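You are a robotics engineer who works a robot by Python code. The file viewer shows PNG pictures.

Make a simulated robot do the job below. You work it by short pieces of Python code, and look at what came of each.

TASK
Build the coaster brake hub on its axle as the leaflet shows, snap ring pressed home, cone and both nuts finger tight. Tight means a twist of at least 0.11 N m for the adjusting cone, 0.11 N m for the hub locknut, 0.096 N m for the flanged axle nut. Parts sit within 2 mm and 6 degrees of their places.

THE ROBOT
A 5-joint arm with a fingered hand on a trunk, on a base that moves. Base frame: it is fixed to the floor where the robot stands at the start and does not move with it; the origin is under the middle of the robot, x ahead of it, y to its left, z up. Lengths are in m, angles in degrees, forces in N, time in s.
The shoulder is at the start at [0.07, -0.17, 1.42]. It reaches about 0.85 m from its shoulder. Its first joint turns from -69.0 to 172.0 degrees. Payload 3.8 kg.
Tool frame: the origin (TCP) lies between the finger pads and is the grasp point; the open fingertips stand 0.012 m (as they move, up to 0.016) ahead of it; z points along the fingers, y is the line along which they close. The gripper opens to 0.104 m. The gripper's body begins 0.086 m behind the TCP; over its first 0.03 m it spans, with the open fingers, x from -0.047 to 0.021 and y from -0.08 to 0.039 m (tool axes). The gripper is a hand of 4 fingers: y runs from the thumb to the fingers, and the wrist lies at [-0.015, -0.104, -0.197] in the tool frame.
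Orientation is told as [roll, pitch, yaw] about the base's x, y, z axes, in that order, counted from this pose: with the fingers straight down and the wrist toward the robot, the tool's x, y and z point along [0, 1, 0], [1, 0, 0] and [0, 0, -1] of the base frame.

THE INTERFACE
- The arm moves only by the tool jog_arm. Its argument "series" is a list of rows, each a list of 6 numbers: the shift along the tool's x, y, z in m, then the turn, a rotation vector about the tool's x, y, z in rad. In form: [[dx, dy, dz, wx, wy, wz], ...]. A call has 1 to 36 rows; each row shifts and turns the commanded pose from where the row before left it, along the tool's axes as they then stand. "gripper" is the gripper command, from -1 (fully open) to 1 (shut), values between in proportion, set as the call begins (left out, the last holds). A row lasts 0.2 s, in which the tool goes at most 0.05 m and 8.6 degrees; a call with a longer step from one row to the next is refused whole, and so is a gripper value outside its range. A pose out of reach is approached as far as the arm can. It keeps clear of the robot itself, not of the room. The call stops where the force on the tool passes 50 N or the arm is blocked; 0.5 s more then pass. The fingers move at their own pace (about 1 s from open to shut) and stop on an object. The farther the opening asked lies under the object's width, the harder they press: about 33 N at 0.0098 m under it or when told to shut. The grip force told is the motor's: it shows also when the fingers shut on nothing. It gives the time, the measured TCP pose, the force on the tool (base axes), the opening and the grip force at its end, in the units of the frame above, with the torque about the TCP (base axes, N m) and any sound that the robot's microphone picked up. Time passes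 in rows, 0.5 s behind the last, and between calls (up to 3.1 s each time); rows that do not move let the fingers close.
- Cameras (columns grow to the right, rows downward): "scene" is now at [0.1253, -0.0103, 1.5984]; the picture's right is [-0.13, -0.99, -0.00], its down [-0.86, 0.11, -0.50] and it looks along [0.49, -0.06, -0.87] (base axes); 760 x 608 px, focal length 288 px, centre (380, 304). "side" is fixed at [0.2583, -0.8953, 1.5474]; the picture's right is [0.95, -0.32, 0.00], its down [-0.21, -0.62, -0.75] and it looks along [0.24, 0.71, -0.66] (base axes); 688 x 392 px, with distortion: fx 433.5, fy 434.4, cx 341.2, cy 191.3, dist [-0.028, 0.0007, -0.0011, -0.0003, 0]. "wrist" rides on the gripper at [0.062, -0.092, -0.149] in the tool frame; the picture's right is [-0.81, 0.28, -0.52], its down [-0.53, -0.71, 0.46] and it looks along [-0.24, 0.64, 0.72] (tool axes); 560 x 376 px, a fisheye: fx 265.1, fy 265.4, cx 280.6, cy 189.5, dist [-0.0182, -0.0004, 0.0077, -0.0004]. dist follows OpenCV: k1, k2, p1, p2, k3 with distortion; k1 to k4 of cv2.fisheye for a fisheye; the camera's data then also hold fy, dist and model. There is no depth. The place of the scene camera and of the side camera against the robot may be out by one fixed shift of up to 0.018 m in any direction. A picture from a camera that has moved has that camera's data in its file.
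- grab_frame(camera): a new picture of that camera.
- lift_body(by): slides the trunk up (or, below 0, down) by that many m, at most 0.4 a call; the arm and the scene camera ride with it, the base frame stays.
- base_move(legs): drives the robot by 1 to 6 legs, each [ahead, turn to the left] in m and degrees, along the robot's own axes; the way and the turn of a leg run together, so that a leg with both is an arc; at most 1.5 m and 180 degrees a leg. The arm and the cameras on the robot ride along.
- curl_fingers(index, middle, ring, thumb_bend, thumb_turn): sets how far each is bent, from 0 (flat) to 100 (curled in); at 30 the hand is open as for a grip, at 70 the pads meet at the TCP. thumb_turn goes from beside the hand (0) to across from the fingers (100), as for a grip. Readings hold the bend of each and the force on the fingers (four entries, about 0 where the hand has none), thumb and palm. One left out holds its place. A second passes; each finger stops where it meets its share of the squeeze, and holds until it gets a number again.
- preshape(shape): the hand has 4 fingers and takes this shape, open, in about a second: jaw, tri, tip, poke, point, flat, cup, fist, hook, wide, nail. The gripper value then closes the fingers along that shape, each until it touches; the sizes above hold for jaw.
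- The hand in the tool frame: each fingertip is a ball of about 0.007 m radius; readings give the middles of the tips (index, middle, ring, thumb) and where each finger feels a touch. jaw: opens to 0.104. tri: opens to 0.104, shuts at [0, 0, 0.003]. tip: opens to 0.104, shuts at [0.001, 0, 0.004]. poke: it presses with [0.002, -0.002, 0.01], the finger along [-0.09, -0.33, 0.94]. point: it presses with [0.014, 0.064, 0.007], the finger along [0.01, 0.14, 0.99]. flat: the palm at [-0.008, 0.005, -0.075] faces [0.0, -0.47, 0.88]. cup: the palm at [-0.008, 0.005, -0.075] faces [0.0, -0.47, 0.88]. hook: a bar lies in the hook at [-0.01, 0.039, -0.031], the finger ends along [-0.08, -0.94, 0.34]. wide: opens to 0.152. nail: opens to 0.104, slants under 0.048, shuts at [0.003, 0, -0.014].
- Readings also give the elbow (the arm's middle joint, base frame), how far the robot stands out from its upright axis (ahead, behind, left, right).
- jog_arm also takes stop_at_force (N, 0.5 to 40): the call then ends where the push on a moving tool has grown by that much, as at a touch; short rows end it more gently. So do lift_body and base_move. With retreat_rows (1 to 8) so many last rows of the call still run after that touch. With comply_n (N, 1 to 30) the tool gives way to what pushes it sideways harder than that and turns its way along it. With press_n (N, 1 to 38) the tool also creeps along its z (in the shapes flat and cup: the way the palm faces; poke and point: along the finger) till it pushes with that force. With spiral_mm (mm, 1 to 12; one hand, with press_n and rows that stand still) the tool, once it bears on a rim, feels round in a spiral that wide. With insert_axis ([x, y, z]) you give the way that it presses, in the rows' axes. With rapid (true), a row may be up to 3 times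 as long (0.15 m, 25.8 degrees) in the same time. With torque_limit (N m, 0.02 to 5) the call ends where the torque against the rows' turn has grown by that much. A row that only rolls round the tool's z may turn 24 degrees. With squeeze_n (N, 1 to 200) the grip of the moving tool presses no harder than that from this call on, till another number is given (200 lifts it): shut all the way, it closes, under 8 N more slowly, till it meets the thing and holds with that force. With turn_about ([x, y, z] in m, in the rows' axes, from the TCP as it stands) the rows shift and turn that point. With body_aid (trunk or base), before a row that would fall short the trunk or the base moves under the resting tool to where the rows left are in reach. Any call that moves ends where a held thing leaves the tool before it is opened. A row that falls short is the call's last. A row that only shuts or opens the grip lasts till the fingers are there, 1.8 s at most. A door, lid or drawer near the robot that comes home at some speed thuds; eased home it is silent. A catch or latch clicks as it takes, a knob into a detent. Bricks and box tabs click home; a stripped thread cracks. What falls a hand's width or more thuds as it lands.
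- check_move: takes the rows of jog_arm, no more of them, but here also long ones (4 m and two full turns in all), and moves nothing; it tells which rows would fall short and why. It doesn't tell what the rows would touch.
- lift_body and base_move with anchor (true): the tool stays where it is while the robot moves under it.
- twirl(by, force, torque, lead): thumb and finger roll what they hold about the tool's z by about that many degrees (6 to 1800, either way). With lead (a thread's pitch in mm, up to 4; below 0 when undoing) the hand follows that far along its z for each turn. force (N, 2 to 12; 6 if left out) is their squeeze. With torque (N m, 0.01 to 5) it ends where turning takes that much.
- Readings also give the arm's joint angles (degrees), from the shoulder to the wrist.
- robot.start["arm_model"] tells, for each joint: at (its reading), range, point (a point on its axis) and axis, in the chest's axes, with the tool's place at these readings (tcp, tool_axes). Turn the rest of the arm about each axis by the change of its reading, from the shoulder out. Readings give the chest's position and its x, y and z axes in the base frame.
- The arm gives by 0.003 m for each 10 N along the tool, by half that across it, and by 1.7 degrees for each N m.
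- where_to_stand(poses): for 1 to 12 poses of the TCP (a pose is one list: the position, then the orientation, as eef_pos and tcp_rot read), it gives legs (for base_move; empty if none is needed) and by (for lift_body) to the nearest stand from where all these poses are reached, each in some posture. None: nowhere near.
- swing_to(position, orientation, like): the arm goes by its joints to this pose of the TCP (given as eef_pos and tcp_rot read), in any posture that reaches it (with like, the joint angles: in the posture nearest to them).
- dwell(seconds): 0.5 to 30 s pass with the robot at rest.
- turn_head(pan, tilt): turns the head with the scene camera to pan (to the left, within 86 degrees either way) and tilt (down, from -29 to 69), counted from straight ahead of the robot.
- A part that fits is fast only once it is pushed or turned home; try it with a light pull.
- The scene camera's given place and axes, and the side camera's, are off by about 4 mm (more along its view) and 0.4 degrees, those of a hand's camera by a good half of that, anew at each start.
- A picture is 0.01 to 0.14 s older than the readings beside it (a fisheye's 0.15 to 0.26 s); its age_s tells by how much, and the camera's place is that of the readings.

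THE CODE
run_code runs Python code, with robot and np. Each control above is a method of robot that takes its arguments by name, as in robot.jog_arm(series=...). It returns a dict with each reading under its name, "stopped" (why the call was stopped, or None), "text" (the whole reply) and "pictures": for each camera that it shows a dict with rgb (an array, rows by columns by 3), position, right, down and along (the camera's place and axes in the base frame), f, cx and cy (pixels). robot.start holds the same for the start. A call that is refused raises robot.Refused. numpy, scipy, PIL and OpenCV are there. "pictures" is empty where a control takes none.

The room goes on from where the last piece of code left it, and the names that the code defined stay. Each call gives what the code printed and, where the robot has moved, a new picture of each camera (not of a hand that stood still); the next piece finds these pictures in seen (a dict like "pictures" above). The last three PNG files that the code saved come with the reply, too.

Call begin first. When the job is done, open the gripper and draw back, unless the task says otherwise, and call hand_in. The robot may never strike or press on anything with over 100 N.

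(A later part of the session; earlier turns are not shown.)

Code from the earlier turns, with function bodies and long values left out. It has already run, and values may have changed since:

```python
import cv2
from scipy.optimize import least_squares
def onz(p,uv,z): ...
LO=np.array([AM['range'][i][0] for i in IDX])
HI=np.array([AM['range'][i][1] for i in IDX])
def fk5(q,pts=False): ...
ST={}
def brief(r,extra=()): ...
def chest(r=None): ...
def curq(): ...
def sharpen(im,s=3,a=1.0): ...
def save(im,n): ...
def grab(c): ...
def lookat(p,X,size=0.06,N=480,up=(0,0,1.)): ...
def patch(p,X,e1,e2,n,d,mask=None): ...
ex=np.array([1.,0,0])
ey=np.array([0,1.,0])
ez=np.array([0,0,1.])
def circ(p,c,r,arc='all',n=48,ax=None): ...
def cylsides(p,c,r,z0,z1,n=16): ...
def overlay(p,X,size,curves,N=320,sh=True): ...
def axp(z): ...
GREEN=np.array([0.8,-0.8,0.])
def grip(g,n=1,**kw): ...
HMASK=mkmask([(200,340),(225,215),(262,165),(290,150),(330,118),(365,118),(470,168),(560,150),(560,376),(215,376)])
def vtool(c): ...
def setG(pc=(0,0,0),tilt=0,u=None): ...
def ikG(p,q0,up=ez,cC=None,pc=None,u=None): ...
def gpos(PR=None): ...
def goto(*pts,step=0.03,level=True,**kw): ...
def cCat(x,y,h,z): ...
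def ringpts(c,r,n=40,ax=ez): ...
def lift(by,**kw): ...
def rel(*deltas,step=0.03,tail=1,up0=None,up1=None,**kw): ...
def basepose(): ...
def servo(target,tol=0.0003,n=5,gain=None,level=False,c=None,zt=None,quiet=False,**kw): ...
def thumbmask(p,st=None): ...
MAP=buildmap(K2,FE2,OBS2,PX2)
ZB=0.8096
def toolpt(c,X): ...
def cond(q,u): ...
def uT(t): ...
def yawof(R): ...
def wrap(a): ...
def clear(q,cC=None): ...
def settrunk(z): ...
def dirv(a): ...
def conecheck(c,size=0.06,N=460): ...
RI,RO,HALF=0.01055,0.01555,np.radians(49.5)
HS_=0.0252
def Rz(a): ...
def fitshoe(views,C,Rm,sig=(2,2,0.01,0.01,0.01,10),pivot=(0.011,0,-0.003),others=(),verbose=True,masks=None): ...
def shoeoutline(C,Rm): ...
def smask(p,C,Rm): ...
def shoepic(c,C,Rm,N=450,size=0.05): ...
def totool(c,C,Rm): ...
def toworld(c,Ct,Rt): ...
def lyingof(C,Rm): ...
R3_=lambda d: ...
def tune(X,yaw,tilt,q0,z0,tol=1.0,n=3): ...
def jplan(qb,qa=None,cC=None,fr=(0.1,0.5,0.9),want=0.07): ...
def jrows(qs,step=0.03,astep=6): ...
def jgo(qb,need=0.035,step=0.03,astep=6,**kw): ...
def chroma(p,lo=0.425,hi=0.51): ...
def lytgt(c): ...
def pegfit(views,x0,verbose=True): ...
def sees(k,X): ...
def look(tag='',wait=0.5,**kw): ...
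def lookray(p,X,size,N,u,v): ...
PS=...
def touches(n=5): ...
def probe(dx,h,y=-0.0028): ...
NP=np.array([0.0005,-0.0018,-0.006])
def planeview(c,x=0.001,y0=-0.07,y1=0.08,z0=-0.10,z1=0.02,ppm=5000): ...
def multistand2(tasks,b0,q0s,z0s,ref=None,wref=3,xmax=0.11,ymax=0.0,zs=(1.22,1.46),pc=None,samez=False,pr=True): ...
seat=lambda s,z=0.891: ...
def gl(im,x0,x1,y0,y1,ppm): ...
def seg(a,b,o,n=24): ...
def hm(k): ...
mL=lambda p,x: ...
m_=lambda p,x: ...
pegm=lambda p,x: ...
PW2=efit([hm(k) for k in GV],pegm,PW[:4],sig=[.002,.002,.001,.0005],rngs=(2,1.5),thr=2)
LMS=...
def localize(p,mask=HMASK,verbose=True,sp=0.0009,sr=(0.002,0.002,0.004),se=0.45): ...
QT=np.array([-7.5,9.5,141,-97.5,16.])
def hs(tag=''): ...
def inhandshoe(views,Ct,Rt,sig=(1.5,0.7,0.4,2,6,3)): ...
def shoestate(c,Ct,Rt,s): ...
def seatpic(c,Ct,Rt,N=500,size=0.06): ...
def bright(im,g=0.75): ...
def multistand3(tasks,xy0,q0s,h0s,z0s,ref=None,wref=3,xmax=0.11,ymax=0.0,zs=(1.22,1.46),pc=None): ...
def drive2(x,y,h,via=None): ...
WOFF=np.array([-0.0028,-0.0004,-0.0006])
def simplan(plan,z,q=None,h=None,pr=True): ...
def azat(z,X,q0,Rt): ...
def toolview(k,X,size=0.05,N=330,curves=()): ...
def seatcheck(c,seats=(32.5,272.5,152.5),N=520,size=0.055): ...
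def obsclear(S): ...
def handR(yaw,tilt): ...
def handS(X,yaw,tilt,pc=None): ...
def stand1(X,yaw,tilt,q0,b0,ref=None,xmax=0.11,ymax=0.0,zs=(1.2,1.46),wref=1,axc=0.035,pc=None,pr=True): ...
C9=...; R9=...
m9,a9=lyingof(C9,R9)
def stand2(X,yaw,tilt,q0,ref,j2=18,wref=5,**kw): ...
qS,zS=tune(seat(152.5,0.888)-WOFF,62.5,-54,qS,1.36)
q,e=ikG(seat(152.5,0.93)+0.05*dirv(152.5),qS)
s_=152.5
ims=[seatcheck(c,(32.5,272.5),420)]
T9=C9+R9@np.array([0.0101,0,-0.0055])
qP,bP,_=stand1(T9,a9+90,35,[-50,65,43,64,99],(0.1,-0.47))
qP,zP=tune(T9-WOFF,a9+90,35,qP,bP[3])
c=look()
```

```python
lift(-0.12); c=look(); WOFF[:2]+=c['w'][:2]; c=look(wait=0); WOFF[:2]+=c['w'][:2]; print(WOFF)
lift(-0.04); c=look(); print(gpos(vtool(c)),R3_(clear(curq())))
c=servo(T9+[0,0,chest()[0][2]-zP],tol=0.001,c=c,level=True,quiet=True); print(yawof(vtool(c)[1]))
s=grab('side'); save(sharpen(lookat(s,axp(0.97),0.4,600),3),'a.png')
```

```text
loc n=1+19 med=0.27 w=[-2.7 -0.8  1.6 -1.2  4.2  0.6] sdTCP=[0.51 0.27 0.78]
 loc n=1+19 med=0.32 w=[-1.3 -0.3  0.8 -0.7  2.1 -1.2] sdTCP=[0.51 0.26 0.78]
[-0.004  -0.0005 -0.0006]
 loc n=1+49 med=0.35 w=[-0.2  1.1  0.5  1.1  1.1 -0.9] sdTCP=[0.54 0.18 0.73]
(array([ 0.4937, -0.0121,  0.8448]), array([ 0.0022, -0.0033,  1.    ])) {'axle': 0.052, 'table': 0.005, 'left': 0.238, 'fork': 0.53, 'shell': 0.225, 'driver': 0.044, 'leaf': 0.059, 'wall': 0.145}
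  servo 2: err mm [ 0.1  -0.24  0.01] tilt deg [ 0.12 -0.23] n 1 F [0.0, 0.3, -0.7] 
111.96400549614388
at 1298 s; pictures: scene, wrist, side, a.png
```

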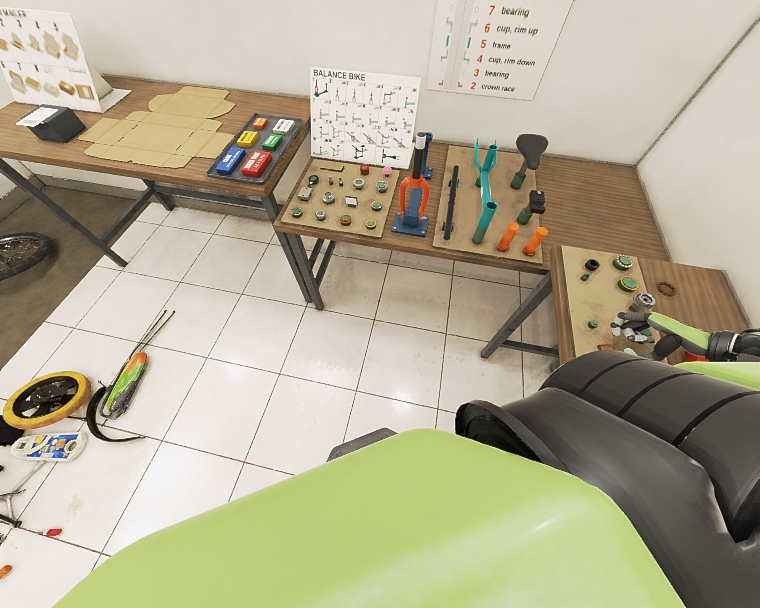

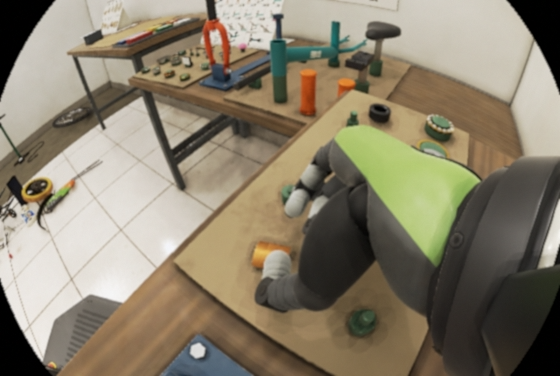

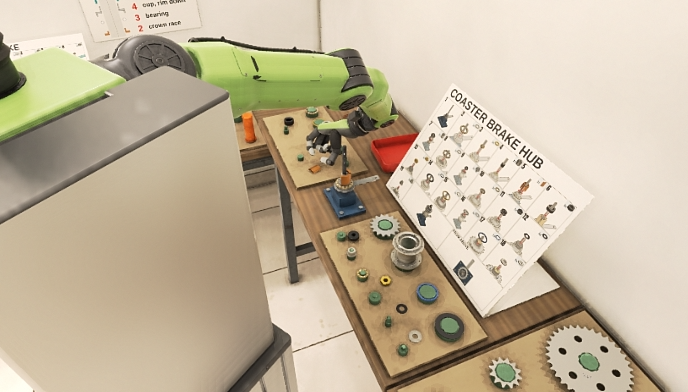

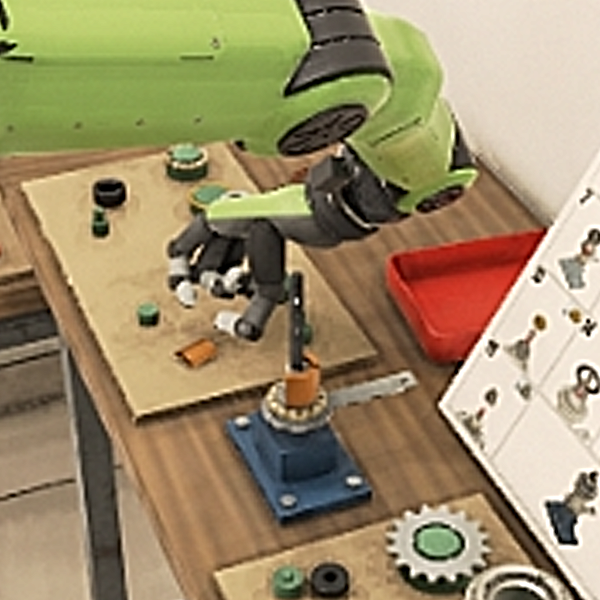

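```python
PS2=np.array([PS[0],PS[1],0.8213,0.0082])
LMS['pegS']=lambda p:[(cylsides(p,PS2[:2],PS2[3],ZB+0.003,PS2[2]-0.001,8),GREEN),(circ(p,PS2[:3],PS2[3],(95,145),50),GREEN),(circ(p,PS2[:3],PS2[3],(215,265),50),GREEN)]
def addfeat(c,X,own='tmp',d=0.0006):
    T,ok=patch(c,np.array(X,float),ex,ey,31,d,cv2.erode(HMASK,np.ones((3,3),np.uint8)))
    if ok.all(): MAP.append(dict(X=np.array(X,float),e1=ex,e2=ey,d=d,Ts=[(c['position'],T,1.0)],own=own)); return True
    return False
c=localize(c['raw']); print([np.round(m['X'],4) for m in MAP if np.linalg.norm(m['X']-[0.495,-0.10,0.81])<0.025])
lift(-0.018); c=look(); c=look(wait=0)
print(addfeat(c,onz(c,(198,352),0.8135)) if False else '')
C10,R10=fitshoe([c],C9,R9,sig=(.01,2,2,3,.01,.01),pivot=(0.011,0,-0.0126)); print(gpos(vtool(c))[0]-T9)
save(shoepic(c,C9,R9,450,0.07),'a.png')
```

```text
loc n=1+54 med=0.51 w=[ 0.9  0.6 -0.3  0.1 -0.3 -2.7] sdTCP=[0.54 0.19 0.73]
[array([ 0.4856, -0.0952,  0.8133]), array([ 0.4956, -0.1151,  0.815 ]), array([ 0.4953, -0.1064,  0.815 ]), array([ 0.4884, -0.0848,  0.8038]), array([ 0.4829, -0.1067,  0.8132]), array([ 0.5045, -0.0923,  0.8143]), array([ 0.5018, -0.0781,  0.8026])]
 loc n=0+66 med=0.40 w=[-0.3  0.3  0.8 -0.1  2.  -2.4] sdTCP=[0.57 0.16 0.71]
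 loc n=0+66 med=0.37 w=[-0.4  0.3  0.8 -0.1  2.  -2.4] sdTCP=[0.57 0.16 0.71]

   shoe fit [ 0.    1.09  0.05 -0.17  0.    0.  ] sd [0.01 0.11 0.1  0.67 0.01 0.01] cost 46.4
[0.0001 0.0002 0.0124]
at 1300 s; pictures: scene, wrist, side, a.png
```

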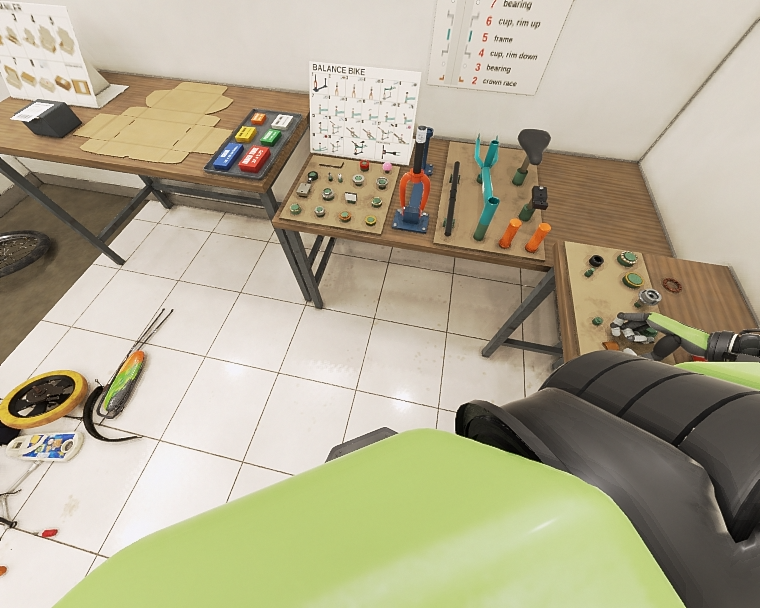

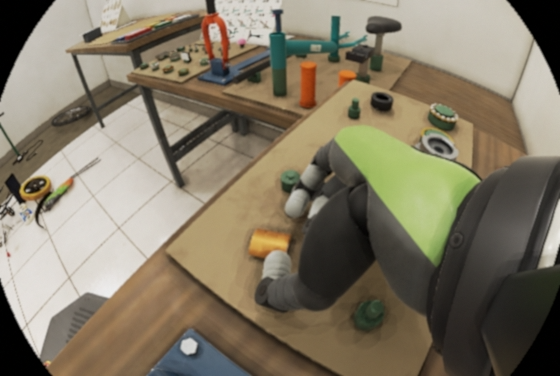

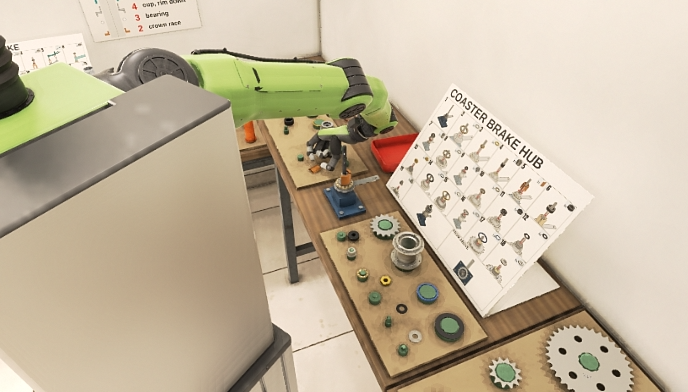

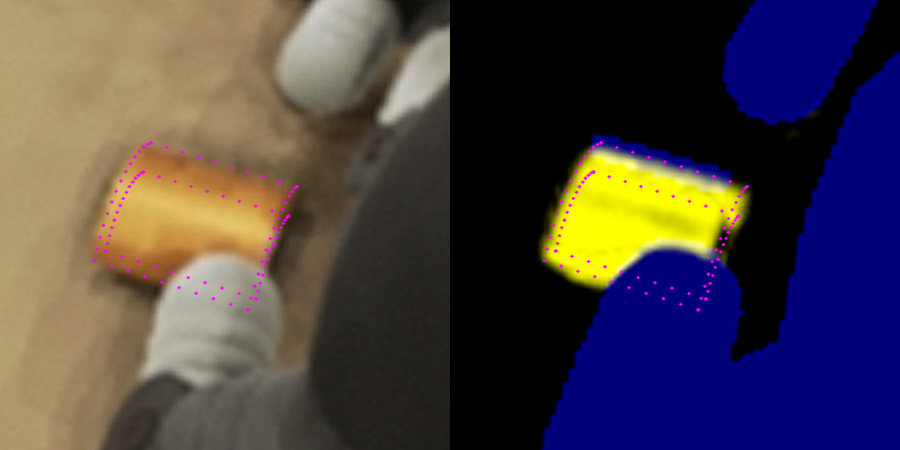

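```python
NMASK=np.full((376,560),255,np.uint8)
cv2.fillPoly(NMASK,[np.array([(276,222),(280,190),(300,165),(326,134),(345,120),(385,126),(440,155),(480,172),(505,156),(560,148),(560,376),(425,376),(422,300),(395,275),(376,258),(360,282),(330,314),(285,318),(250,302),(250,280),(258,245),(285,240)],np.int32)],0)
yy,xx=np.mgrid[:376,:560]; NMASK[np.hypot(xx-280.6,yy-189.5)>282]=0
localize2=localize
def localize(p,mask=None,**kw):
    if mask is None: mask=NMASK if p.get('st',{}).get('shape')=='nail' and p['st']['opening']<0.036 else HMASK
    return localize2(p,mask=mask,**kw)
tmk=thumbmask
def thumbmask(p,st=None):
    m=tmk(p,st); m2=m.copy(); m2[290:,335:]=255; m2[265:,365:]=255
    return np.minimum(m2,np.maximum(NMASK,m)) 
c=localize(c['raw']); C10,R10=fitshoe([c],C9,R9,sig=(.01,2,2,3,.01,.01),pivot=(0.011,0,-0.0126)); print(gpos(vtool(c))[0]-T9)
im=np.asarray(c['rgb']).astype(np.uint8).copy(); im[NMASK==0]//=2; save(im,'a.png')
save(np.hstack([overlay(c,PS2[:3],0.04,[ringpts(PS2[:3],0.0082,30),ringpts(np.r_[PS2[:2],0.8349],0.0035,14)],400),overlay(c,PW2[:3],0.04,[ringpts(PW2[:3],0.0082,30)],400)]),'b.png')
```

```text
loc n=14+124 med=0.45 w=[-0.5  0.9  0.9 -1.9  1.1 -1. ] sdTCP=[0.06 0.06 0.12]
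   shoe fit [ 0.    0.98  0.03 -0.1   0.    0.  ] sd [0.01 0.1  0.1  0.65 0.01 0.01] cost 46.4
[-0.0001  0.0003  0.0123]
at 1300 s; pictures: a.png, b.png
```

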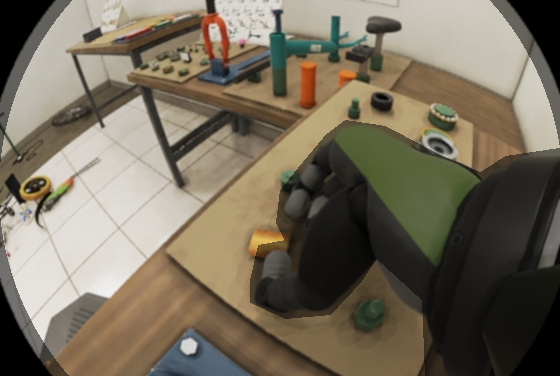

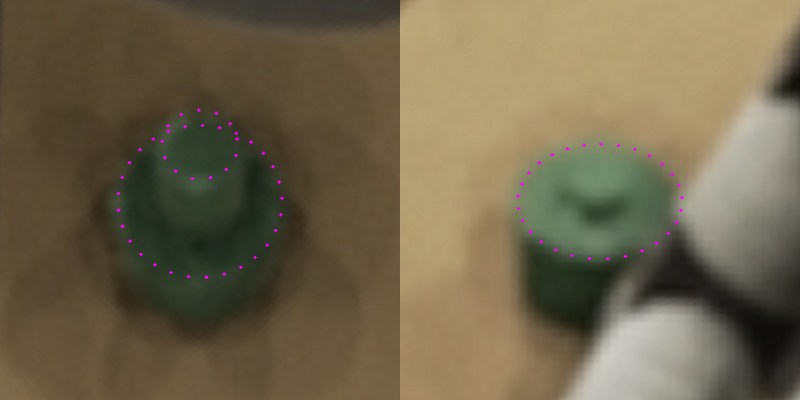

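```python
T9=C9+R9@np.array([0.0101,0.0005,-0.0055])
lift(-0.006); c=servo(T9+[0,0,0.003],tol=0.0007,quiet=True,level=True); print(ST['finger forces'],yawof(vtool(c)[1]))
for dz in (0.0015,0.0004):
    c=servo(T9+[0,0,dz],tol=0.0007,zt=0.0003,c=c,quiet=True); print(ST['finger forces'],ST.get('touch'))
if max(ST['finger forces'])<1.5:
    r=grip(0.66,n=3,squeeze_n=5); brief(r,['finger forces','fingertips']); print(touches(5)); ca=look(); print(np.round(toolpt(ca,T9)*1000,2),ST['opening'],ST['finger forces'])
    save(np.hstack([overlay(k,T9,0.06,shoeoutline(C9,R9),500) for k in (c,ca)]),'a.png')
```

```text
servo 1: err mm [ 0.32  0.21 -0.65] tilt deg [ 0.13 -0.09] n 11 F [-0.2, 0.7, -0.5] 
[0.1, 0.1, 0.0, 0.0, 0.1, 0.0] 111.49927822263726
  servo 2: err mm [0.06 0.13 0.05] tilt deg [-0.04 -0.09] n 12 F [0.1, 0.1, -0.3] 
[0.1, 0.1, 0.1, 0.1, 0.1, 0.0] None
  servo 3: err mm [ 0.32 -0.12 -0.13] tilt deg [ 0.12 -0.12] n 12 F [0.4, 0.5, -0.6] 
[0.0, 0.0, 0.0, 0.0, 0.0, 0.0] None
time:1309.2 | stopped:None | eef_pos:[0.495, -0.0084, 0.8068] | tcp_rot:[34.8, -0.1, 110.6] | ft_force:[-0.5, 0.0, -0.3] | ft_torque:[0.03, 0.01, 0.03] | opening:0.0177 | grip_force:1.1 | finger forces:[3.7, 0.0, 0.0, 0.1, 3.8, 0.0] | fingertips:[[0.0031, 0.0157, -0.0128], [-0.0089, -0.0043, -0.0529], [-0.0248, -0.0065, -0.0619], [0.0019, -0.0179, -0.0148]]
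(array([ 2.2, 10.8, -7.5]), array([ -0.2, -13.2,  -8. ]), array([-0.2, -0.2,  0. ]))
 loc n=11+126 med=0.46 w=[ 0.2 -1.3  2.  -2.3  1.  -0.4] sdTCP=[0.05 0.05 0.1 ]
[-0.03 -2.07 -5.63] 0.0181 [2.1, 0.1, 0.0, 0.0, 1.8, 0.0]
at 1312 s; pictures: scene, wrist, side, a.png
```

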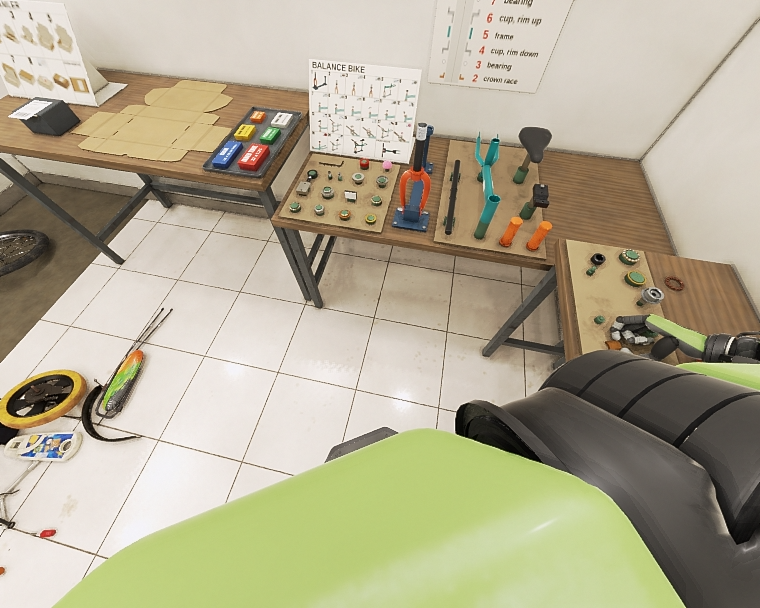

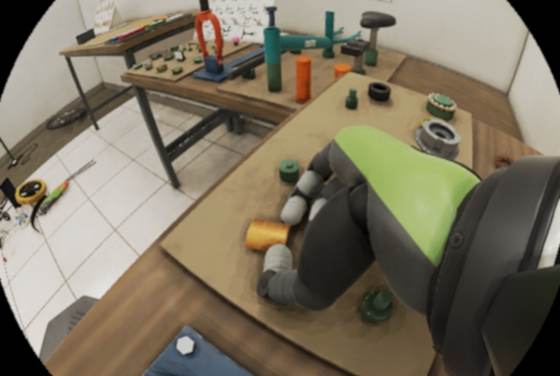

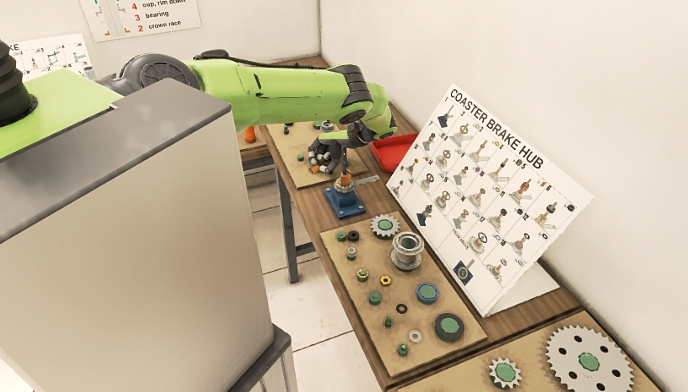

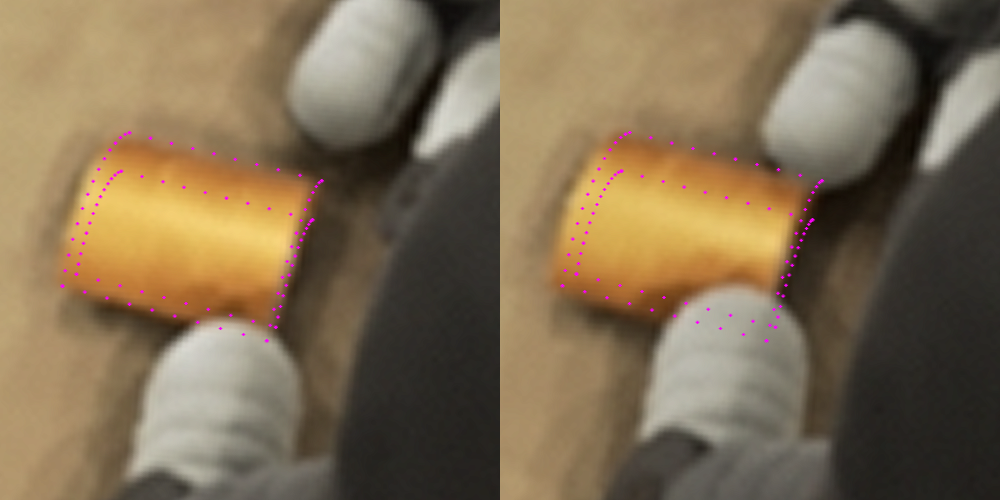

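```python
print(touches(3)); hs()
c=look(); print(gpos(vtool(c)), T9)
save(c['raw']['rgb'],'a.png')
```

```text
(array([ 2.4, 11.1, -8.2]), array([  0.1, -13.1,  -7.2]), array([ 0.1,  0. , -0. ]))
 open 0.0175 ff 2.0 2.0 touch [[2.2, 11.1, -8.4], [-0.2, -12.7, -6.8]] q [-50.  68.  41.  67. 102.]
 loc n=12+127 med=0.51 w=[ 0.2 -1.4  1.8 -2.1  1.3 -0.8] sdTCP=[0.05 0.05 0.11]
(array([ 0.4935, -0.01  ,  0.8136]), array([ 0.0017, -0.0015,  1.    ])) [ 0.4937 -0.01    0.8128]
at 1314 s; pictures: scene, wrist, side, a.png
```

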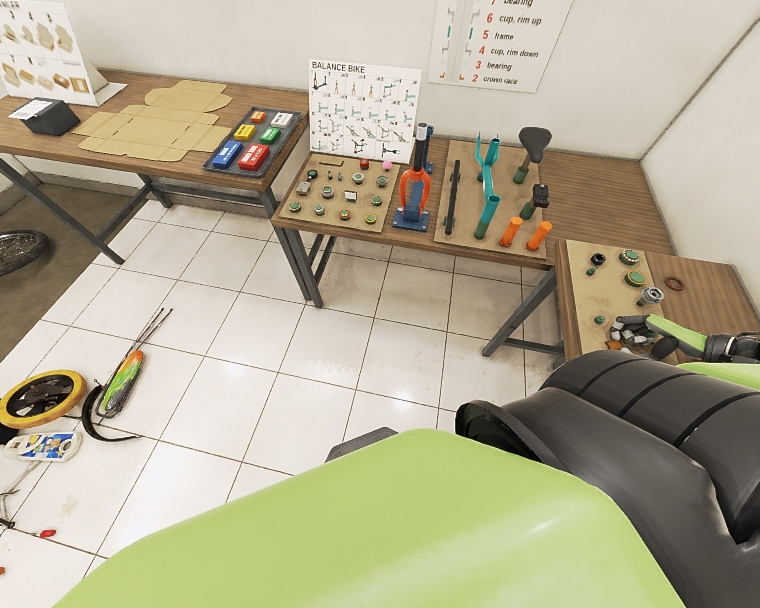

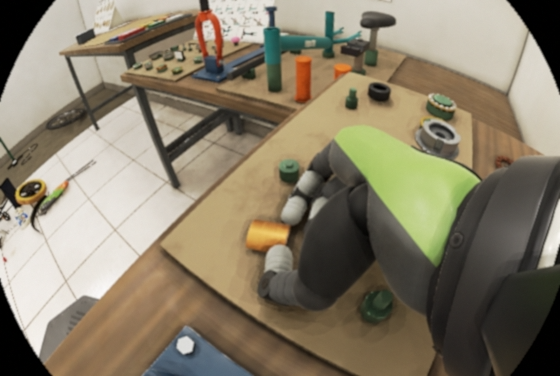

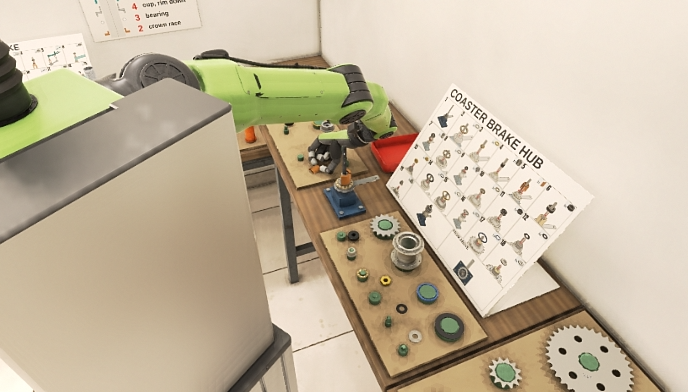

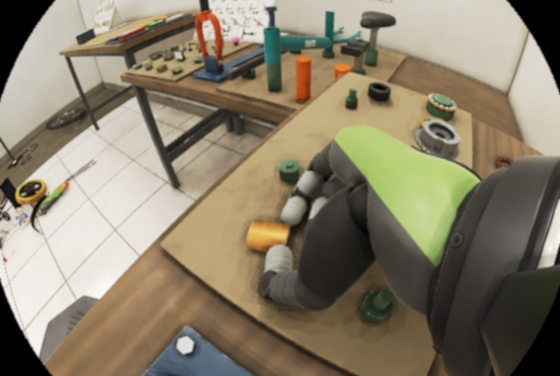

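```python
grip(0.42,2)
c=look(); print(gpos(vtool(c)))
C9b,R9b=fitshoe([c],C9,R9,sig=(1.5,1.5,0.05,0.2,0.2,3),masks=[thumbmask(c)]) if False else (None,None)
save(shoepic(c,C9,R9),'a.png')
```

```text
loc n=12+126 med=0.48 w=[ 0.1 -1.4  1.7 -1.8  1.5 -0.8] sdTCP=[0.05 0.05 0.11]
(array([ 0.4933, -0.0099,  0.8133]), array([ 0.002 , -0.0018,  1.    ]))
at 1316 s; pictures: scene, wrist, side, a.png
```

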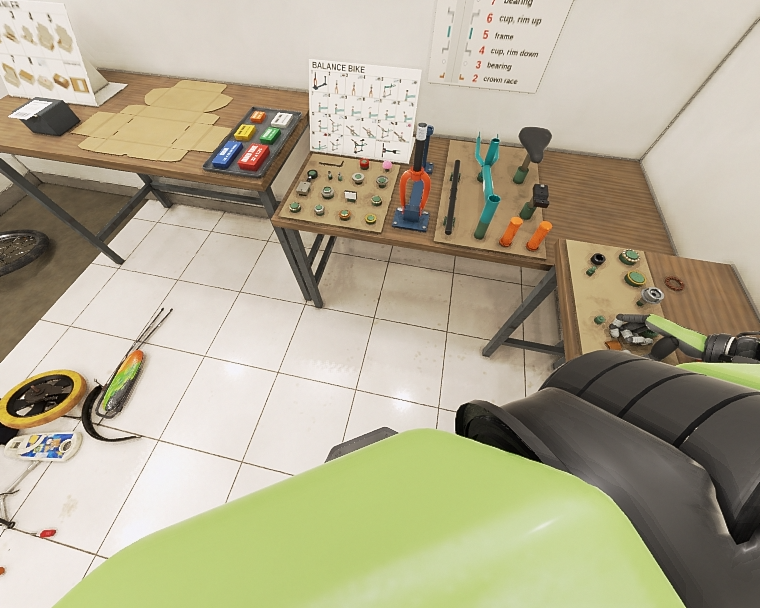

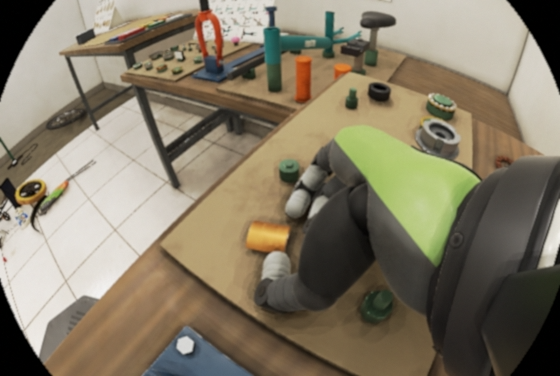

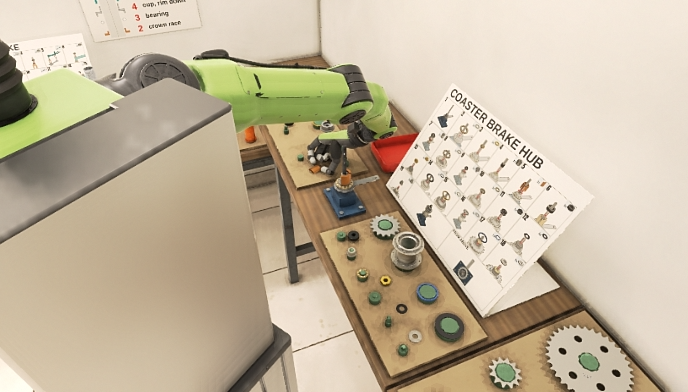

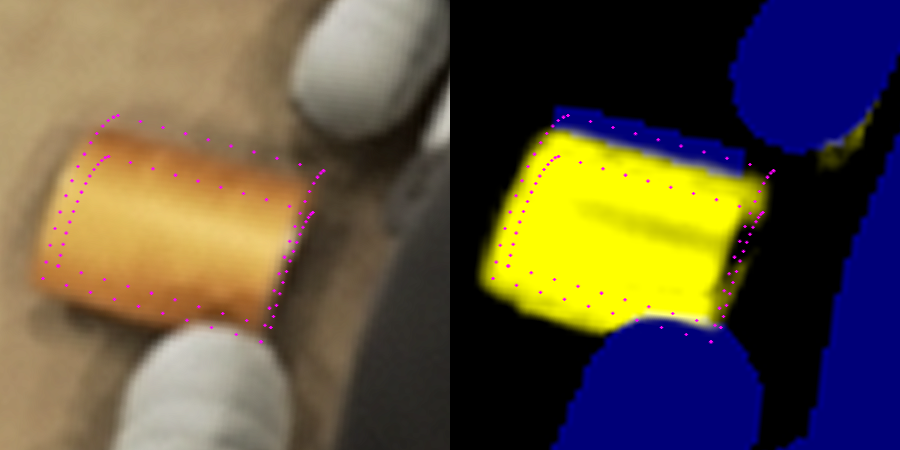

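```python
C9b,R9b=fitshoe([c],C9,R9,sig=(0.01,2,2,5,0.01,0.01),masks=[smask(c,C9,R9)])
C9b,R9b=fitshoe([c],C9b,R9b,sig=(0.01,2,2,5,0.01,0.01),masks=[smask(c,C9b,R9b)])
print(lyingof(C9,R9),lyingof(C9b,R9b))
print('T9 in shoe frame',R9.T@(T9-C9))
p,up=gpos(vtool(c)); print('pinch in new shoe frame',R9b.T@(p-C9b), 'yaw',yawof(vtool(c)[1]) if True else 0)
save(shoepic(c,C9b,R9b),'a.png')
```

```text
   shoe fit [ 0.    2.33 -0.62  0.45  0.    0.  ] sd [0.01 0.19 0.09 0.71 0.01 0.01] cost 71.4
   shoe fit [ 0.   -0.13 -0.01  0.21  0.    0.  ] sd [0.01 0.2  0.09 0.74 0.01 0.01] cost 67.1
(array([ 0.487 , -0.0124,  0.8027]), np.float64(23.256468242699913)) (array([ 0.4873, -0.0148,  0.8027]), np.float64(23.911481303172895))
T9 in shoe frame [ 0.0101  0.0005 -0.0055]
pinch in new shoe frame [ 0.0106 -0.002  -0.0051] yaw 110.45395300018268
at 1316 s; pictures: a.png
```

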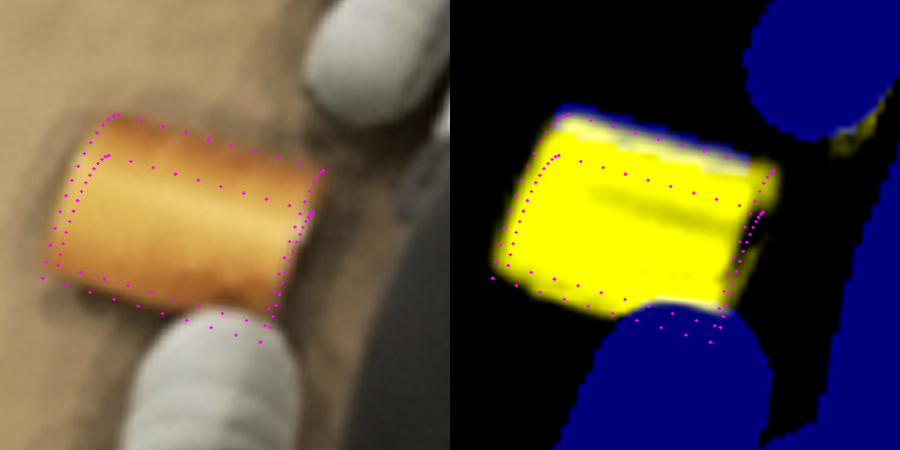

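```python
C9,R9=C9b,R9b
T9=C9+R9@np.array([0.0099,-0.0010,-0.0052])
c=servo(T9,tol=0.0004,n=4,zt=0.00025)
print(ST['ft_force'])
```

```text
servo 0: err mm [ 0.38 -0.96 -0.7 ] tilt deg [ 0.12 -0.1 ] n 12 F [0.5, 1.8, -0.2] 
  servo 1: err mm [-0.17 -0.26 -0.49] tilt deg [ 0.13 -0.11] n 12 F [0.8, -0.1, 0.2] 
  servo 2: err mm [ 0.06 -0.32 -0.19] tilt deg [ 0.01 -0.15] n 13 F [0.6, -0.7, -0.4] 
[0.6, -0.7, -0.4]
at 1319 s; pictures: scene, wrist, side
```

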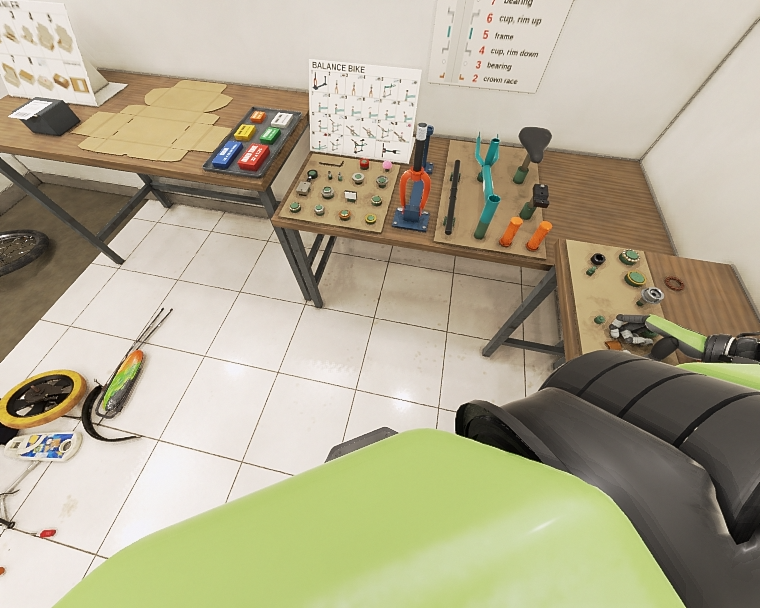

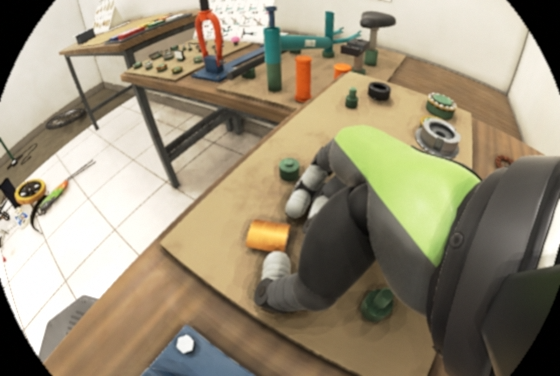

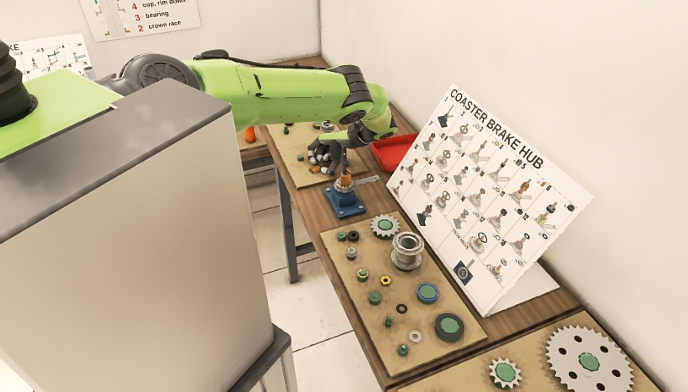

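```python
grip(0.55,1,squeeze_n=5); hs('0.55')
grip(0.66,2,squeeze_n=5); hs('0.66'); print(touches(3))
grip(0.76,2,squeeze_n=5); hs('0.76'); print(touches(3)); hs()
ca=look(); 
C9b,R9b=fitshoe([ca],C9,R9,sig=(0.3,2,2,5,2,2),masks=[smask(ca,C9,R9)])
save(shoepic(ca,C9b,R9b),'a.png')
```

```text
0.55 open 0.0226 ff 0.0 0.1 touch [None, None] q [-50.  68.  41.  66. 101.]
0.66 open 0.0197 ff 2.3 2.1 touch [[0.0, 11.5, -7.6], [-0.6, -12.0, -8.2]] q [-50.  68.  41.  66. 101.]
(array([ 0.4, 12.3, -8. ]), array([  0.4, -11.9,  -8.2]), array([ 0.1,  0.2, -0.1]))
0.76 open 0.0197 ff 2.2 2.2 touch [[-0.7, 11.9, -7.4], [0.7, -12.0, -7.7]] q [-50.  68.  41.  66. 101.]
(array([-0.1, 12.4, -8.2]), array([ -0.5, -12. ,  -7.5]), array([-0.1,  0. , -0.3]))
 open 0.0197 ff 2.2 2.2 touch [[0.0, 12.5, -8.4], [-0.4, -11.9, -7.0]] q [-50.  68.  41.  66. 101.]
 loc n=10+127 med=0.50 w=[-0.   0.4  0.5 -0.6  1.6 -2.2] sdTCP=[0.05 0.05 0.11]
   shoe fit [-0.07 -0.64 -0.46 -0.55  1.07  0.36] sd [0.29 0.29 0.15 1.03 1.56 1.3 ] cost 58.8
at 1325 s; pictures: scene, wrist, side, a.png
```

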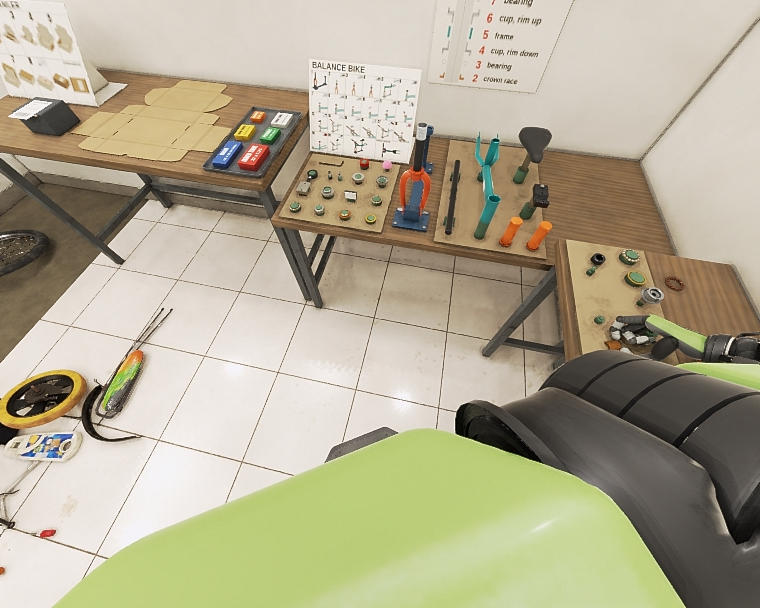

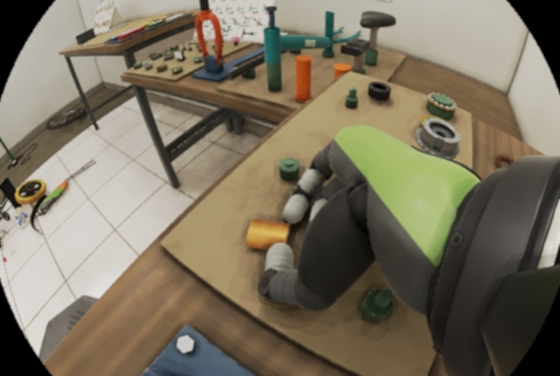

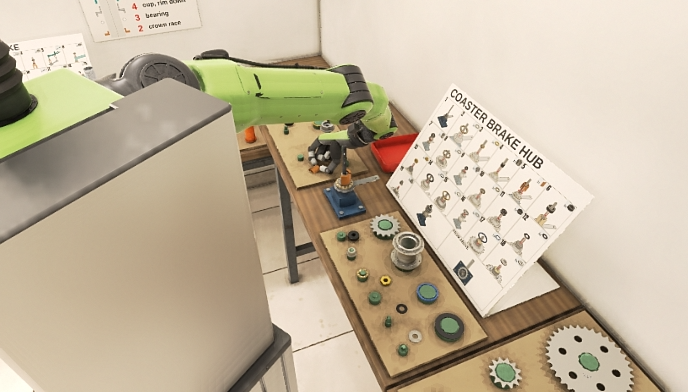

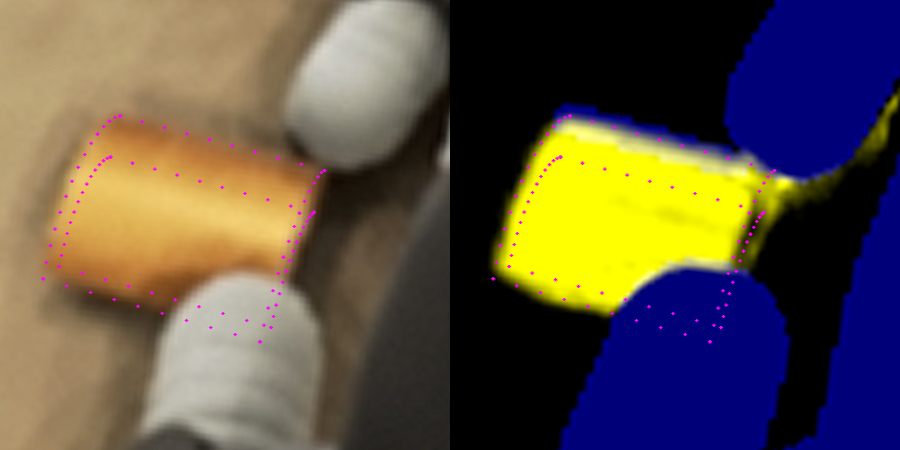

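```python
Ct,Rt=totool(ca,C9b,R9b)
rel([0,0,0.0015],[0,0,0.0015]); hs(); print(touches(2))
cb=look(); Ct1,Rt1=inhandshoe([cb],Ct,Rt)
print(np.round(Ct1*1000,1),np.round(Rt1,2))
save(shoepic(cb,*toworld(cb,Ct1,Rt1)),'a.png')
```

```text
open 0.0197 ff 1.9 1.9 touch [[0.9, 12.2, -7.5], [-0.3, -12.5, -7.7]] q [-50.  69.  41.  67. 101.]
(array([-0.4, 12. , -7.9]), array([  0.2, -12. ,  -8.2]), array([-0.3, -0.3,  0. ]))
 loc n=11+129 med=0.50 w=[-0.2  0.4  1.4 -1.2  1.6  0.6] sdTCP=[0.05 0.05 0.11]
   shoe fit [ 0.15  0.88  0.32 -0.56  4.6  -1.55] sd [0.6  0.34 0.2  1.05 1.6  0.87] cost 51.6
   shoe fit [ 0.21  0.13  0.08 -0.07  0.1  -0.14] sd [0.37 0.22 0.14 0.72 1.19 0.68] cost 48.8
[-10.   -3.5  -2. ] [[ 0.65 -0.02 -0.76]
 [ 0.02 -1.    0.04]
 [-0.76 -0.04 -0.65]]
at 1328 s; pictures: scene, wrist, side, a.png
```

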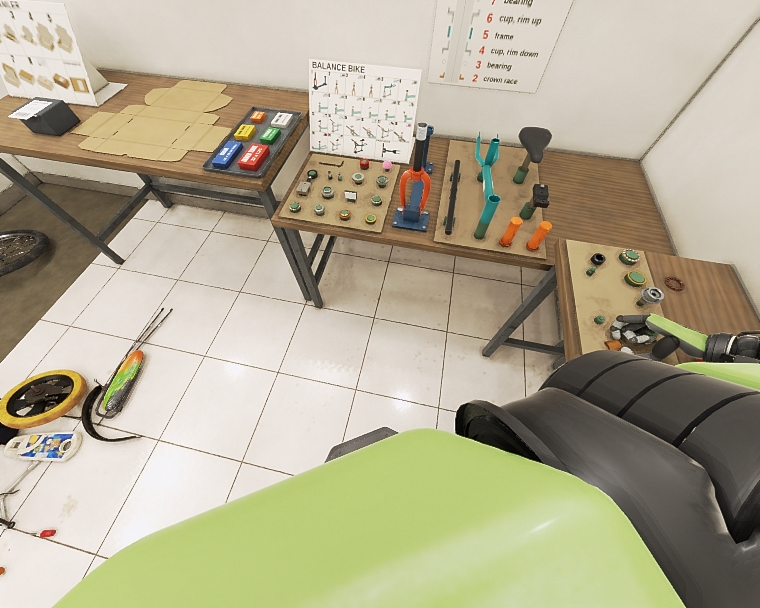

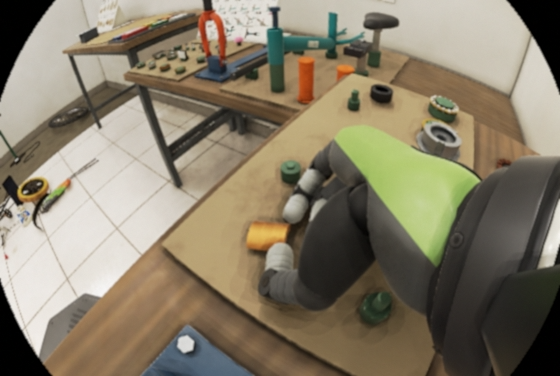

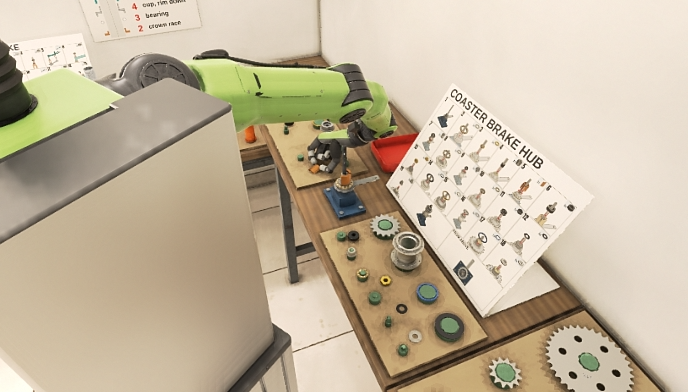

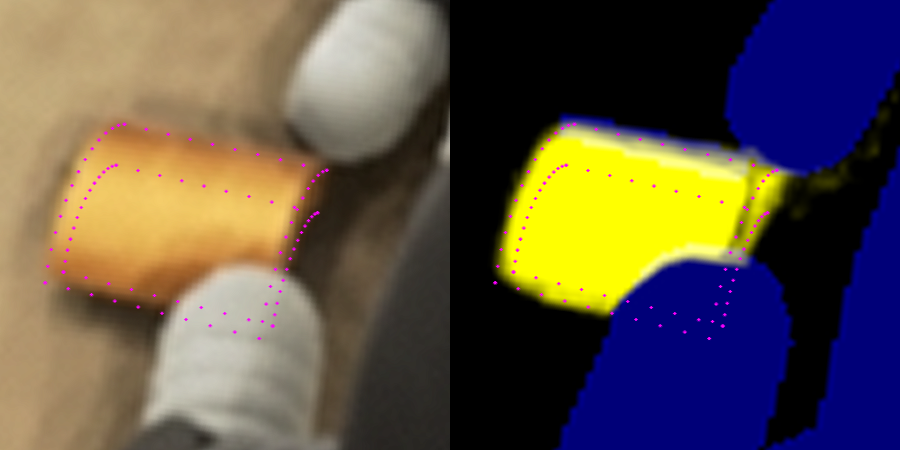

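```python
rel([0,0,0.002],[0,0,0.002]); hs(); print(touches(2))
cb=look(); Ct2,Rt2=inhandshoe([cb],Ct1,Rt1)
print(np.round(Ct2*1000,1),np.round(Rt2,2))
C,Rm=toworld(cb,Ct2,Rt2); print('axis elevation',np.degrees(np.arcsin(Rm[2,2])),'lowest',min((C+Rm@np.array([RI*np.cos(a),RI*np.sin(a),-HS_]))[2] for a in(-HALF,HALF))-ZB)
save(shoepic(cb,C,Rm),'a.png')
```

```text
open 0.0197 ff 1.6 1.6 touch [[1.1, 12.2, -7.7], [1.1, -11.7, -7.6]] q [-51.  69.  41.  68. 101.]
(array([ 0.8, 12.2, -9.1]), array([  0.2, -12.2,  -7.9]), array([ 0. , -0.1,  0.2]))
 loc n=14+123 med=0.53 w=[-0.2  0.6  1.3 -0.3  0.4 -0.6] sdTCP=[0.06 0.05 0.12]
   shoe fit [-0.18 -0.06  0.22  2.08 10.36  0.3 ] sd [0.56 0.34 0.22 1.02 1.15 0.87] cost 31.8
   shoe fit [ 0.2   0.07  0.08  0.14  0.28 -0.07] sd [0.31 0.21 0.15 0.73 1.   0.68] cost 27.1
[-11.2  -3.3  -3.8] [[ 0.78 -0.05 -0.62]
 [ 0.01 -1.    0.08]
 [-0.62 -0.07 -0.78]]
axis elevation 16.348317045446876 lowest 0.0009041363539326053
at 1330 s; pictures: scene, wrist, side, a.png
```

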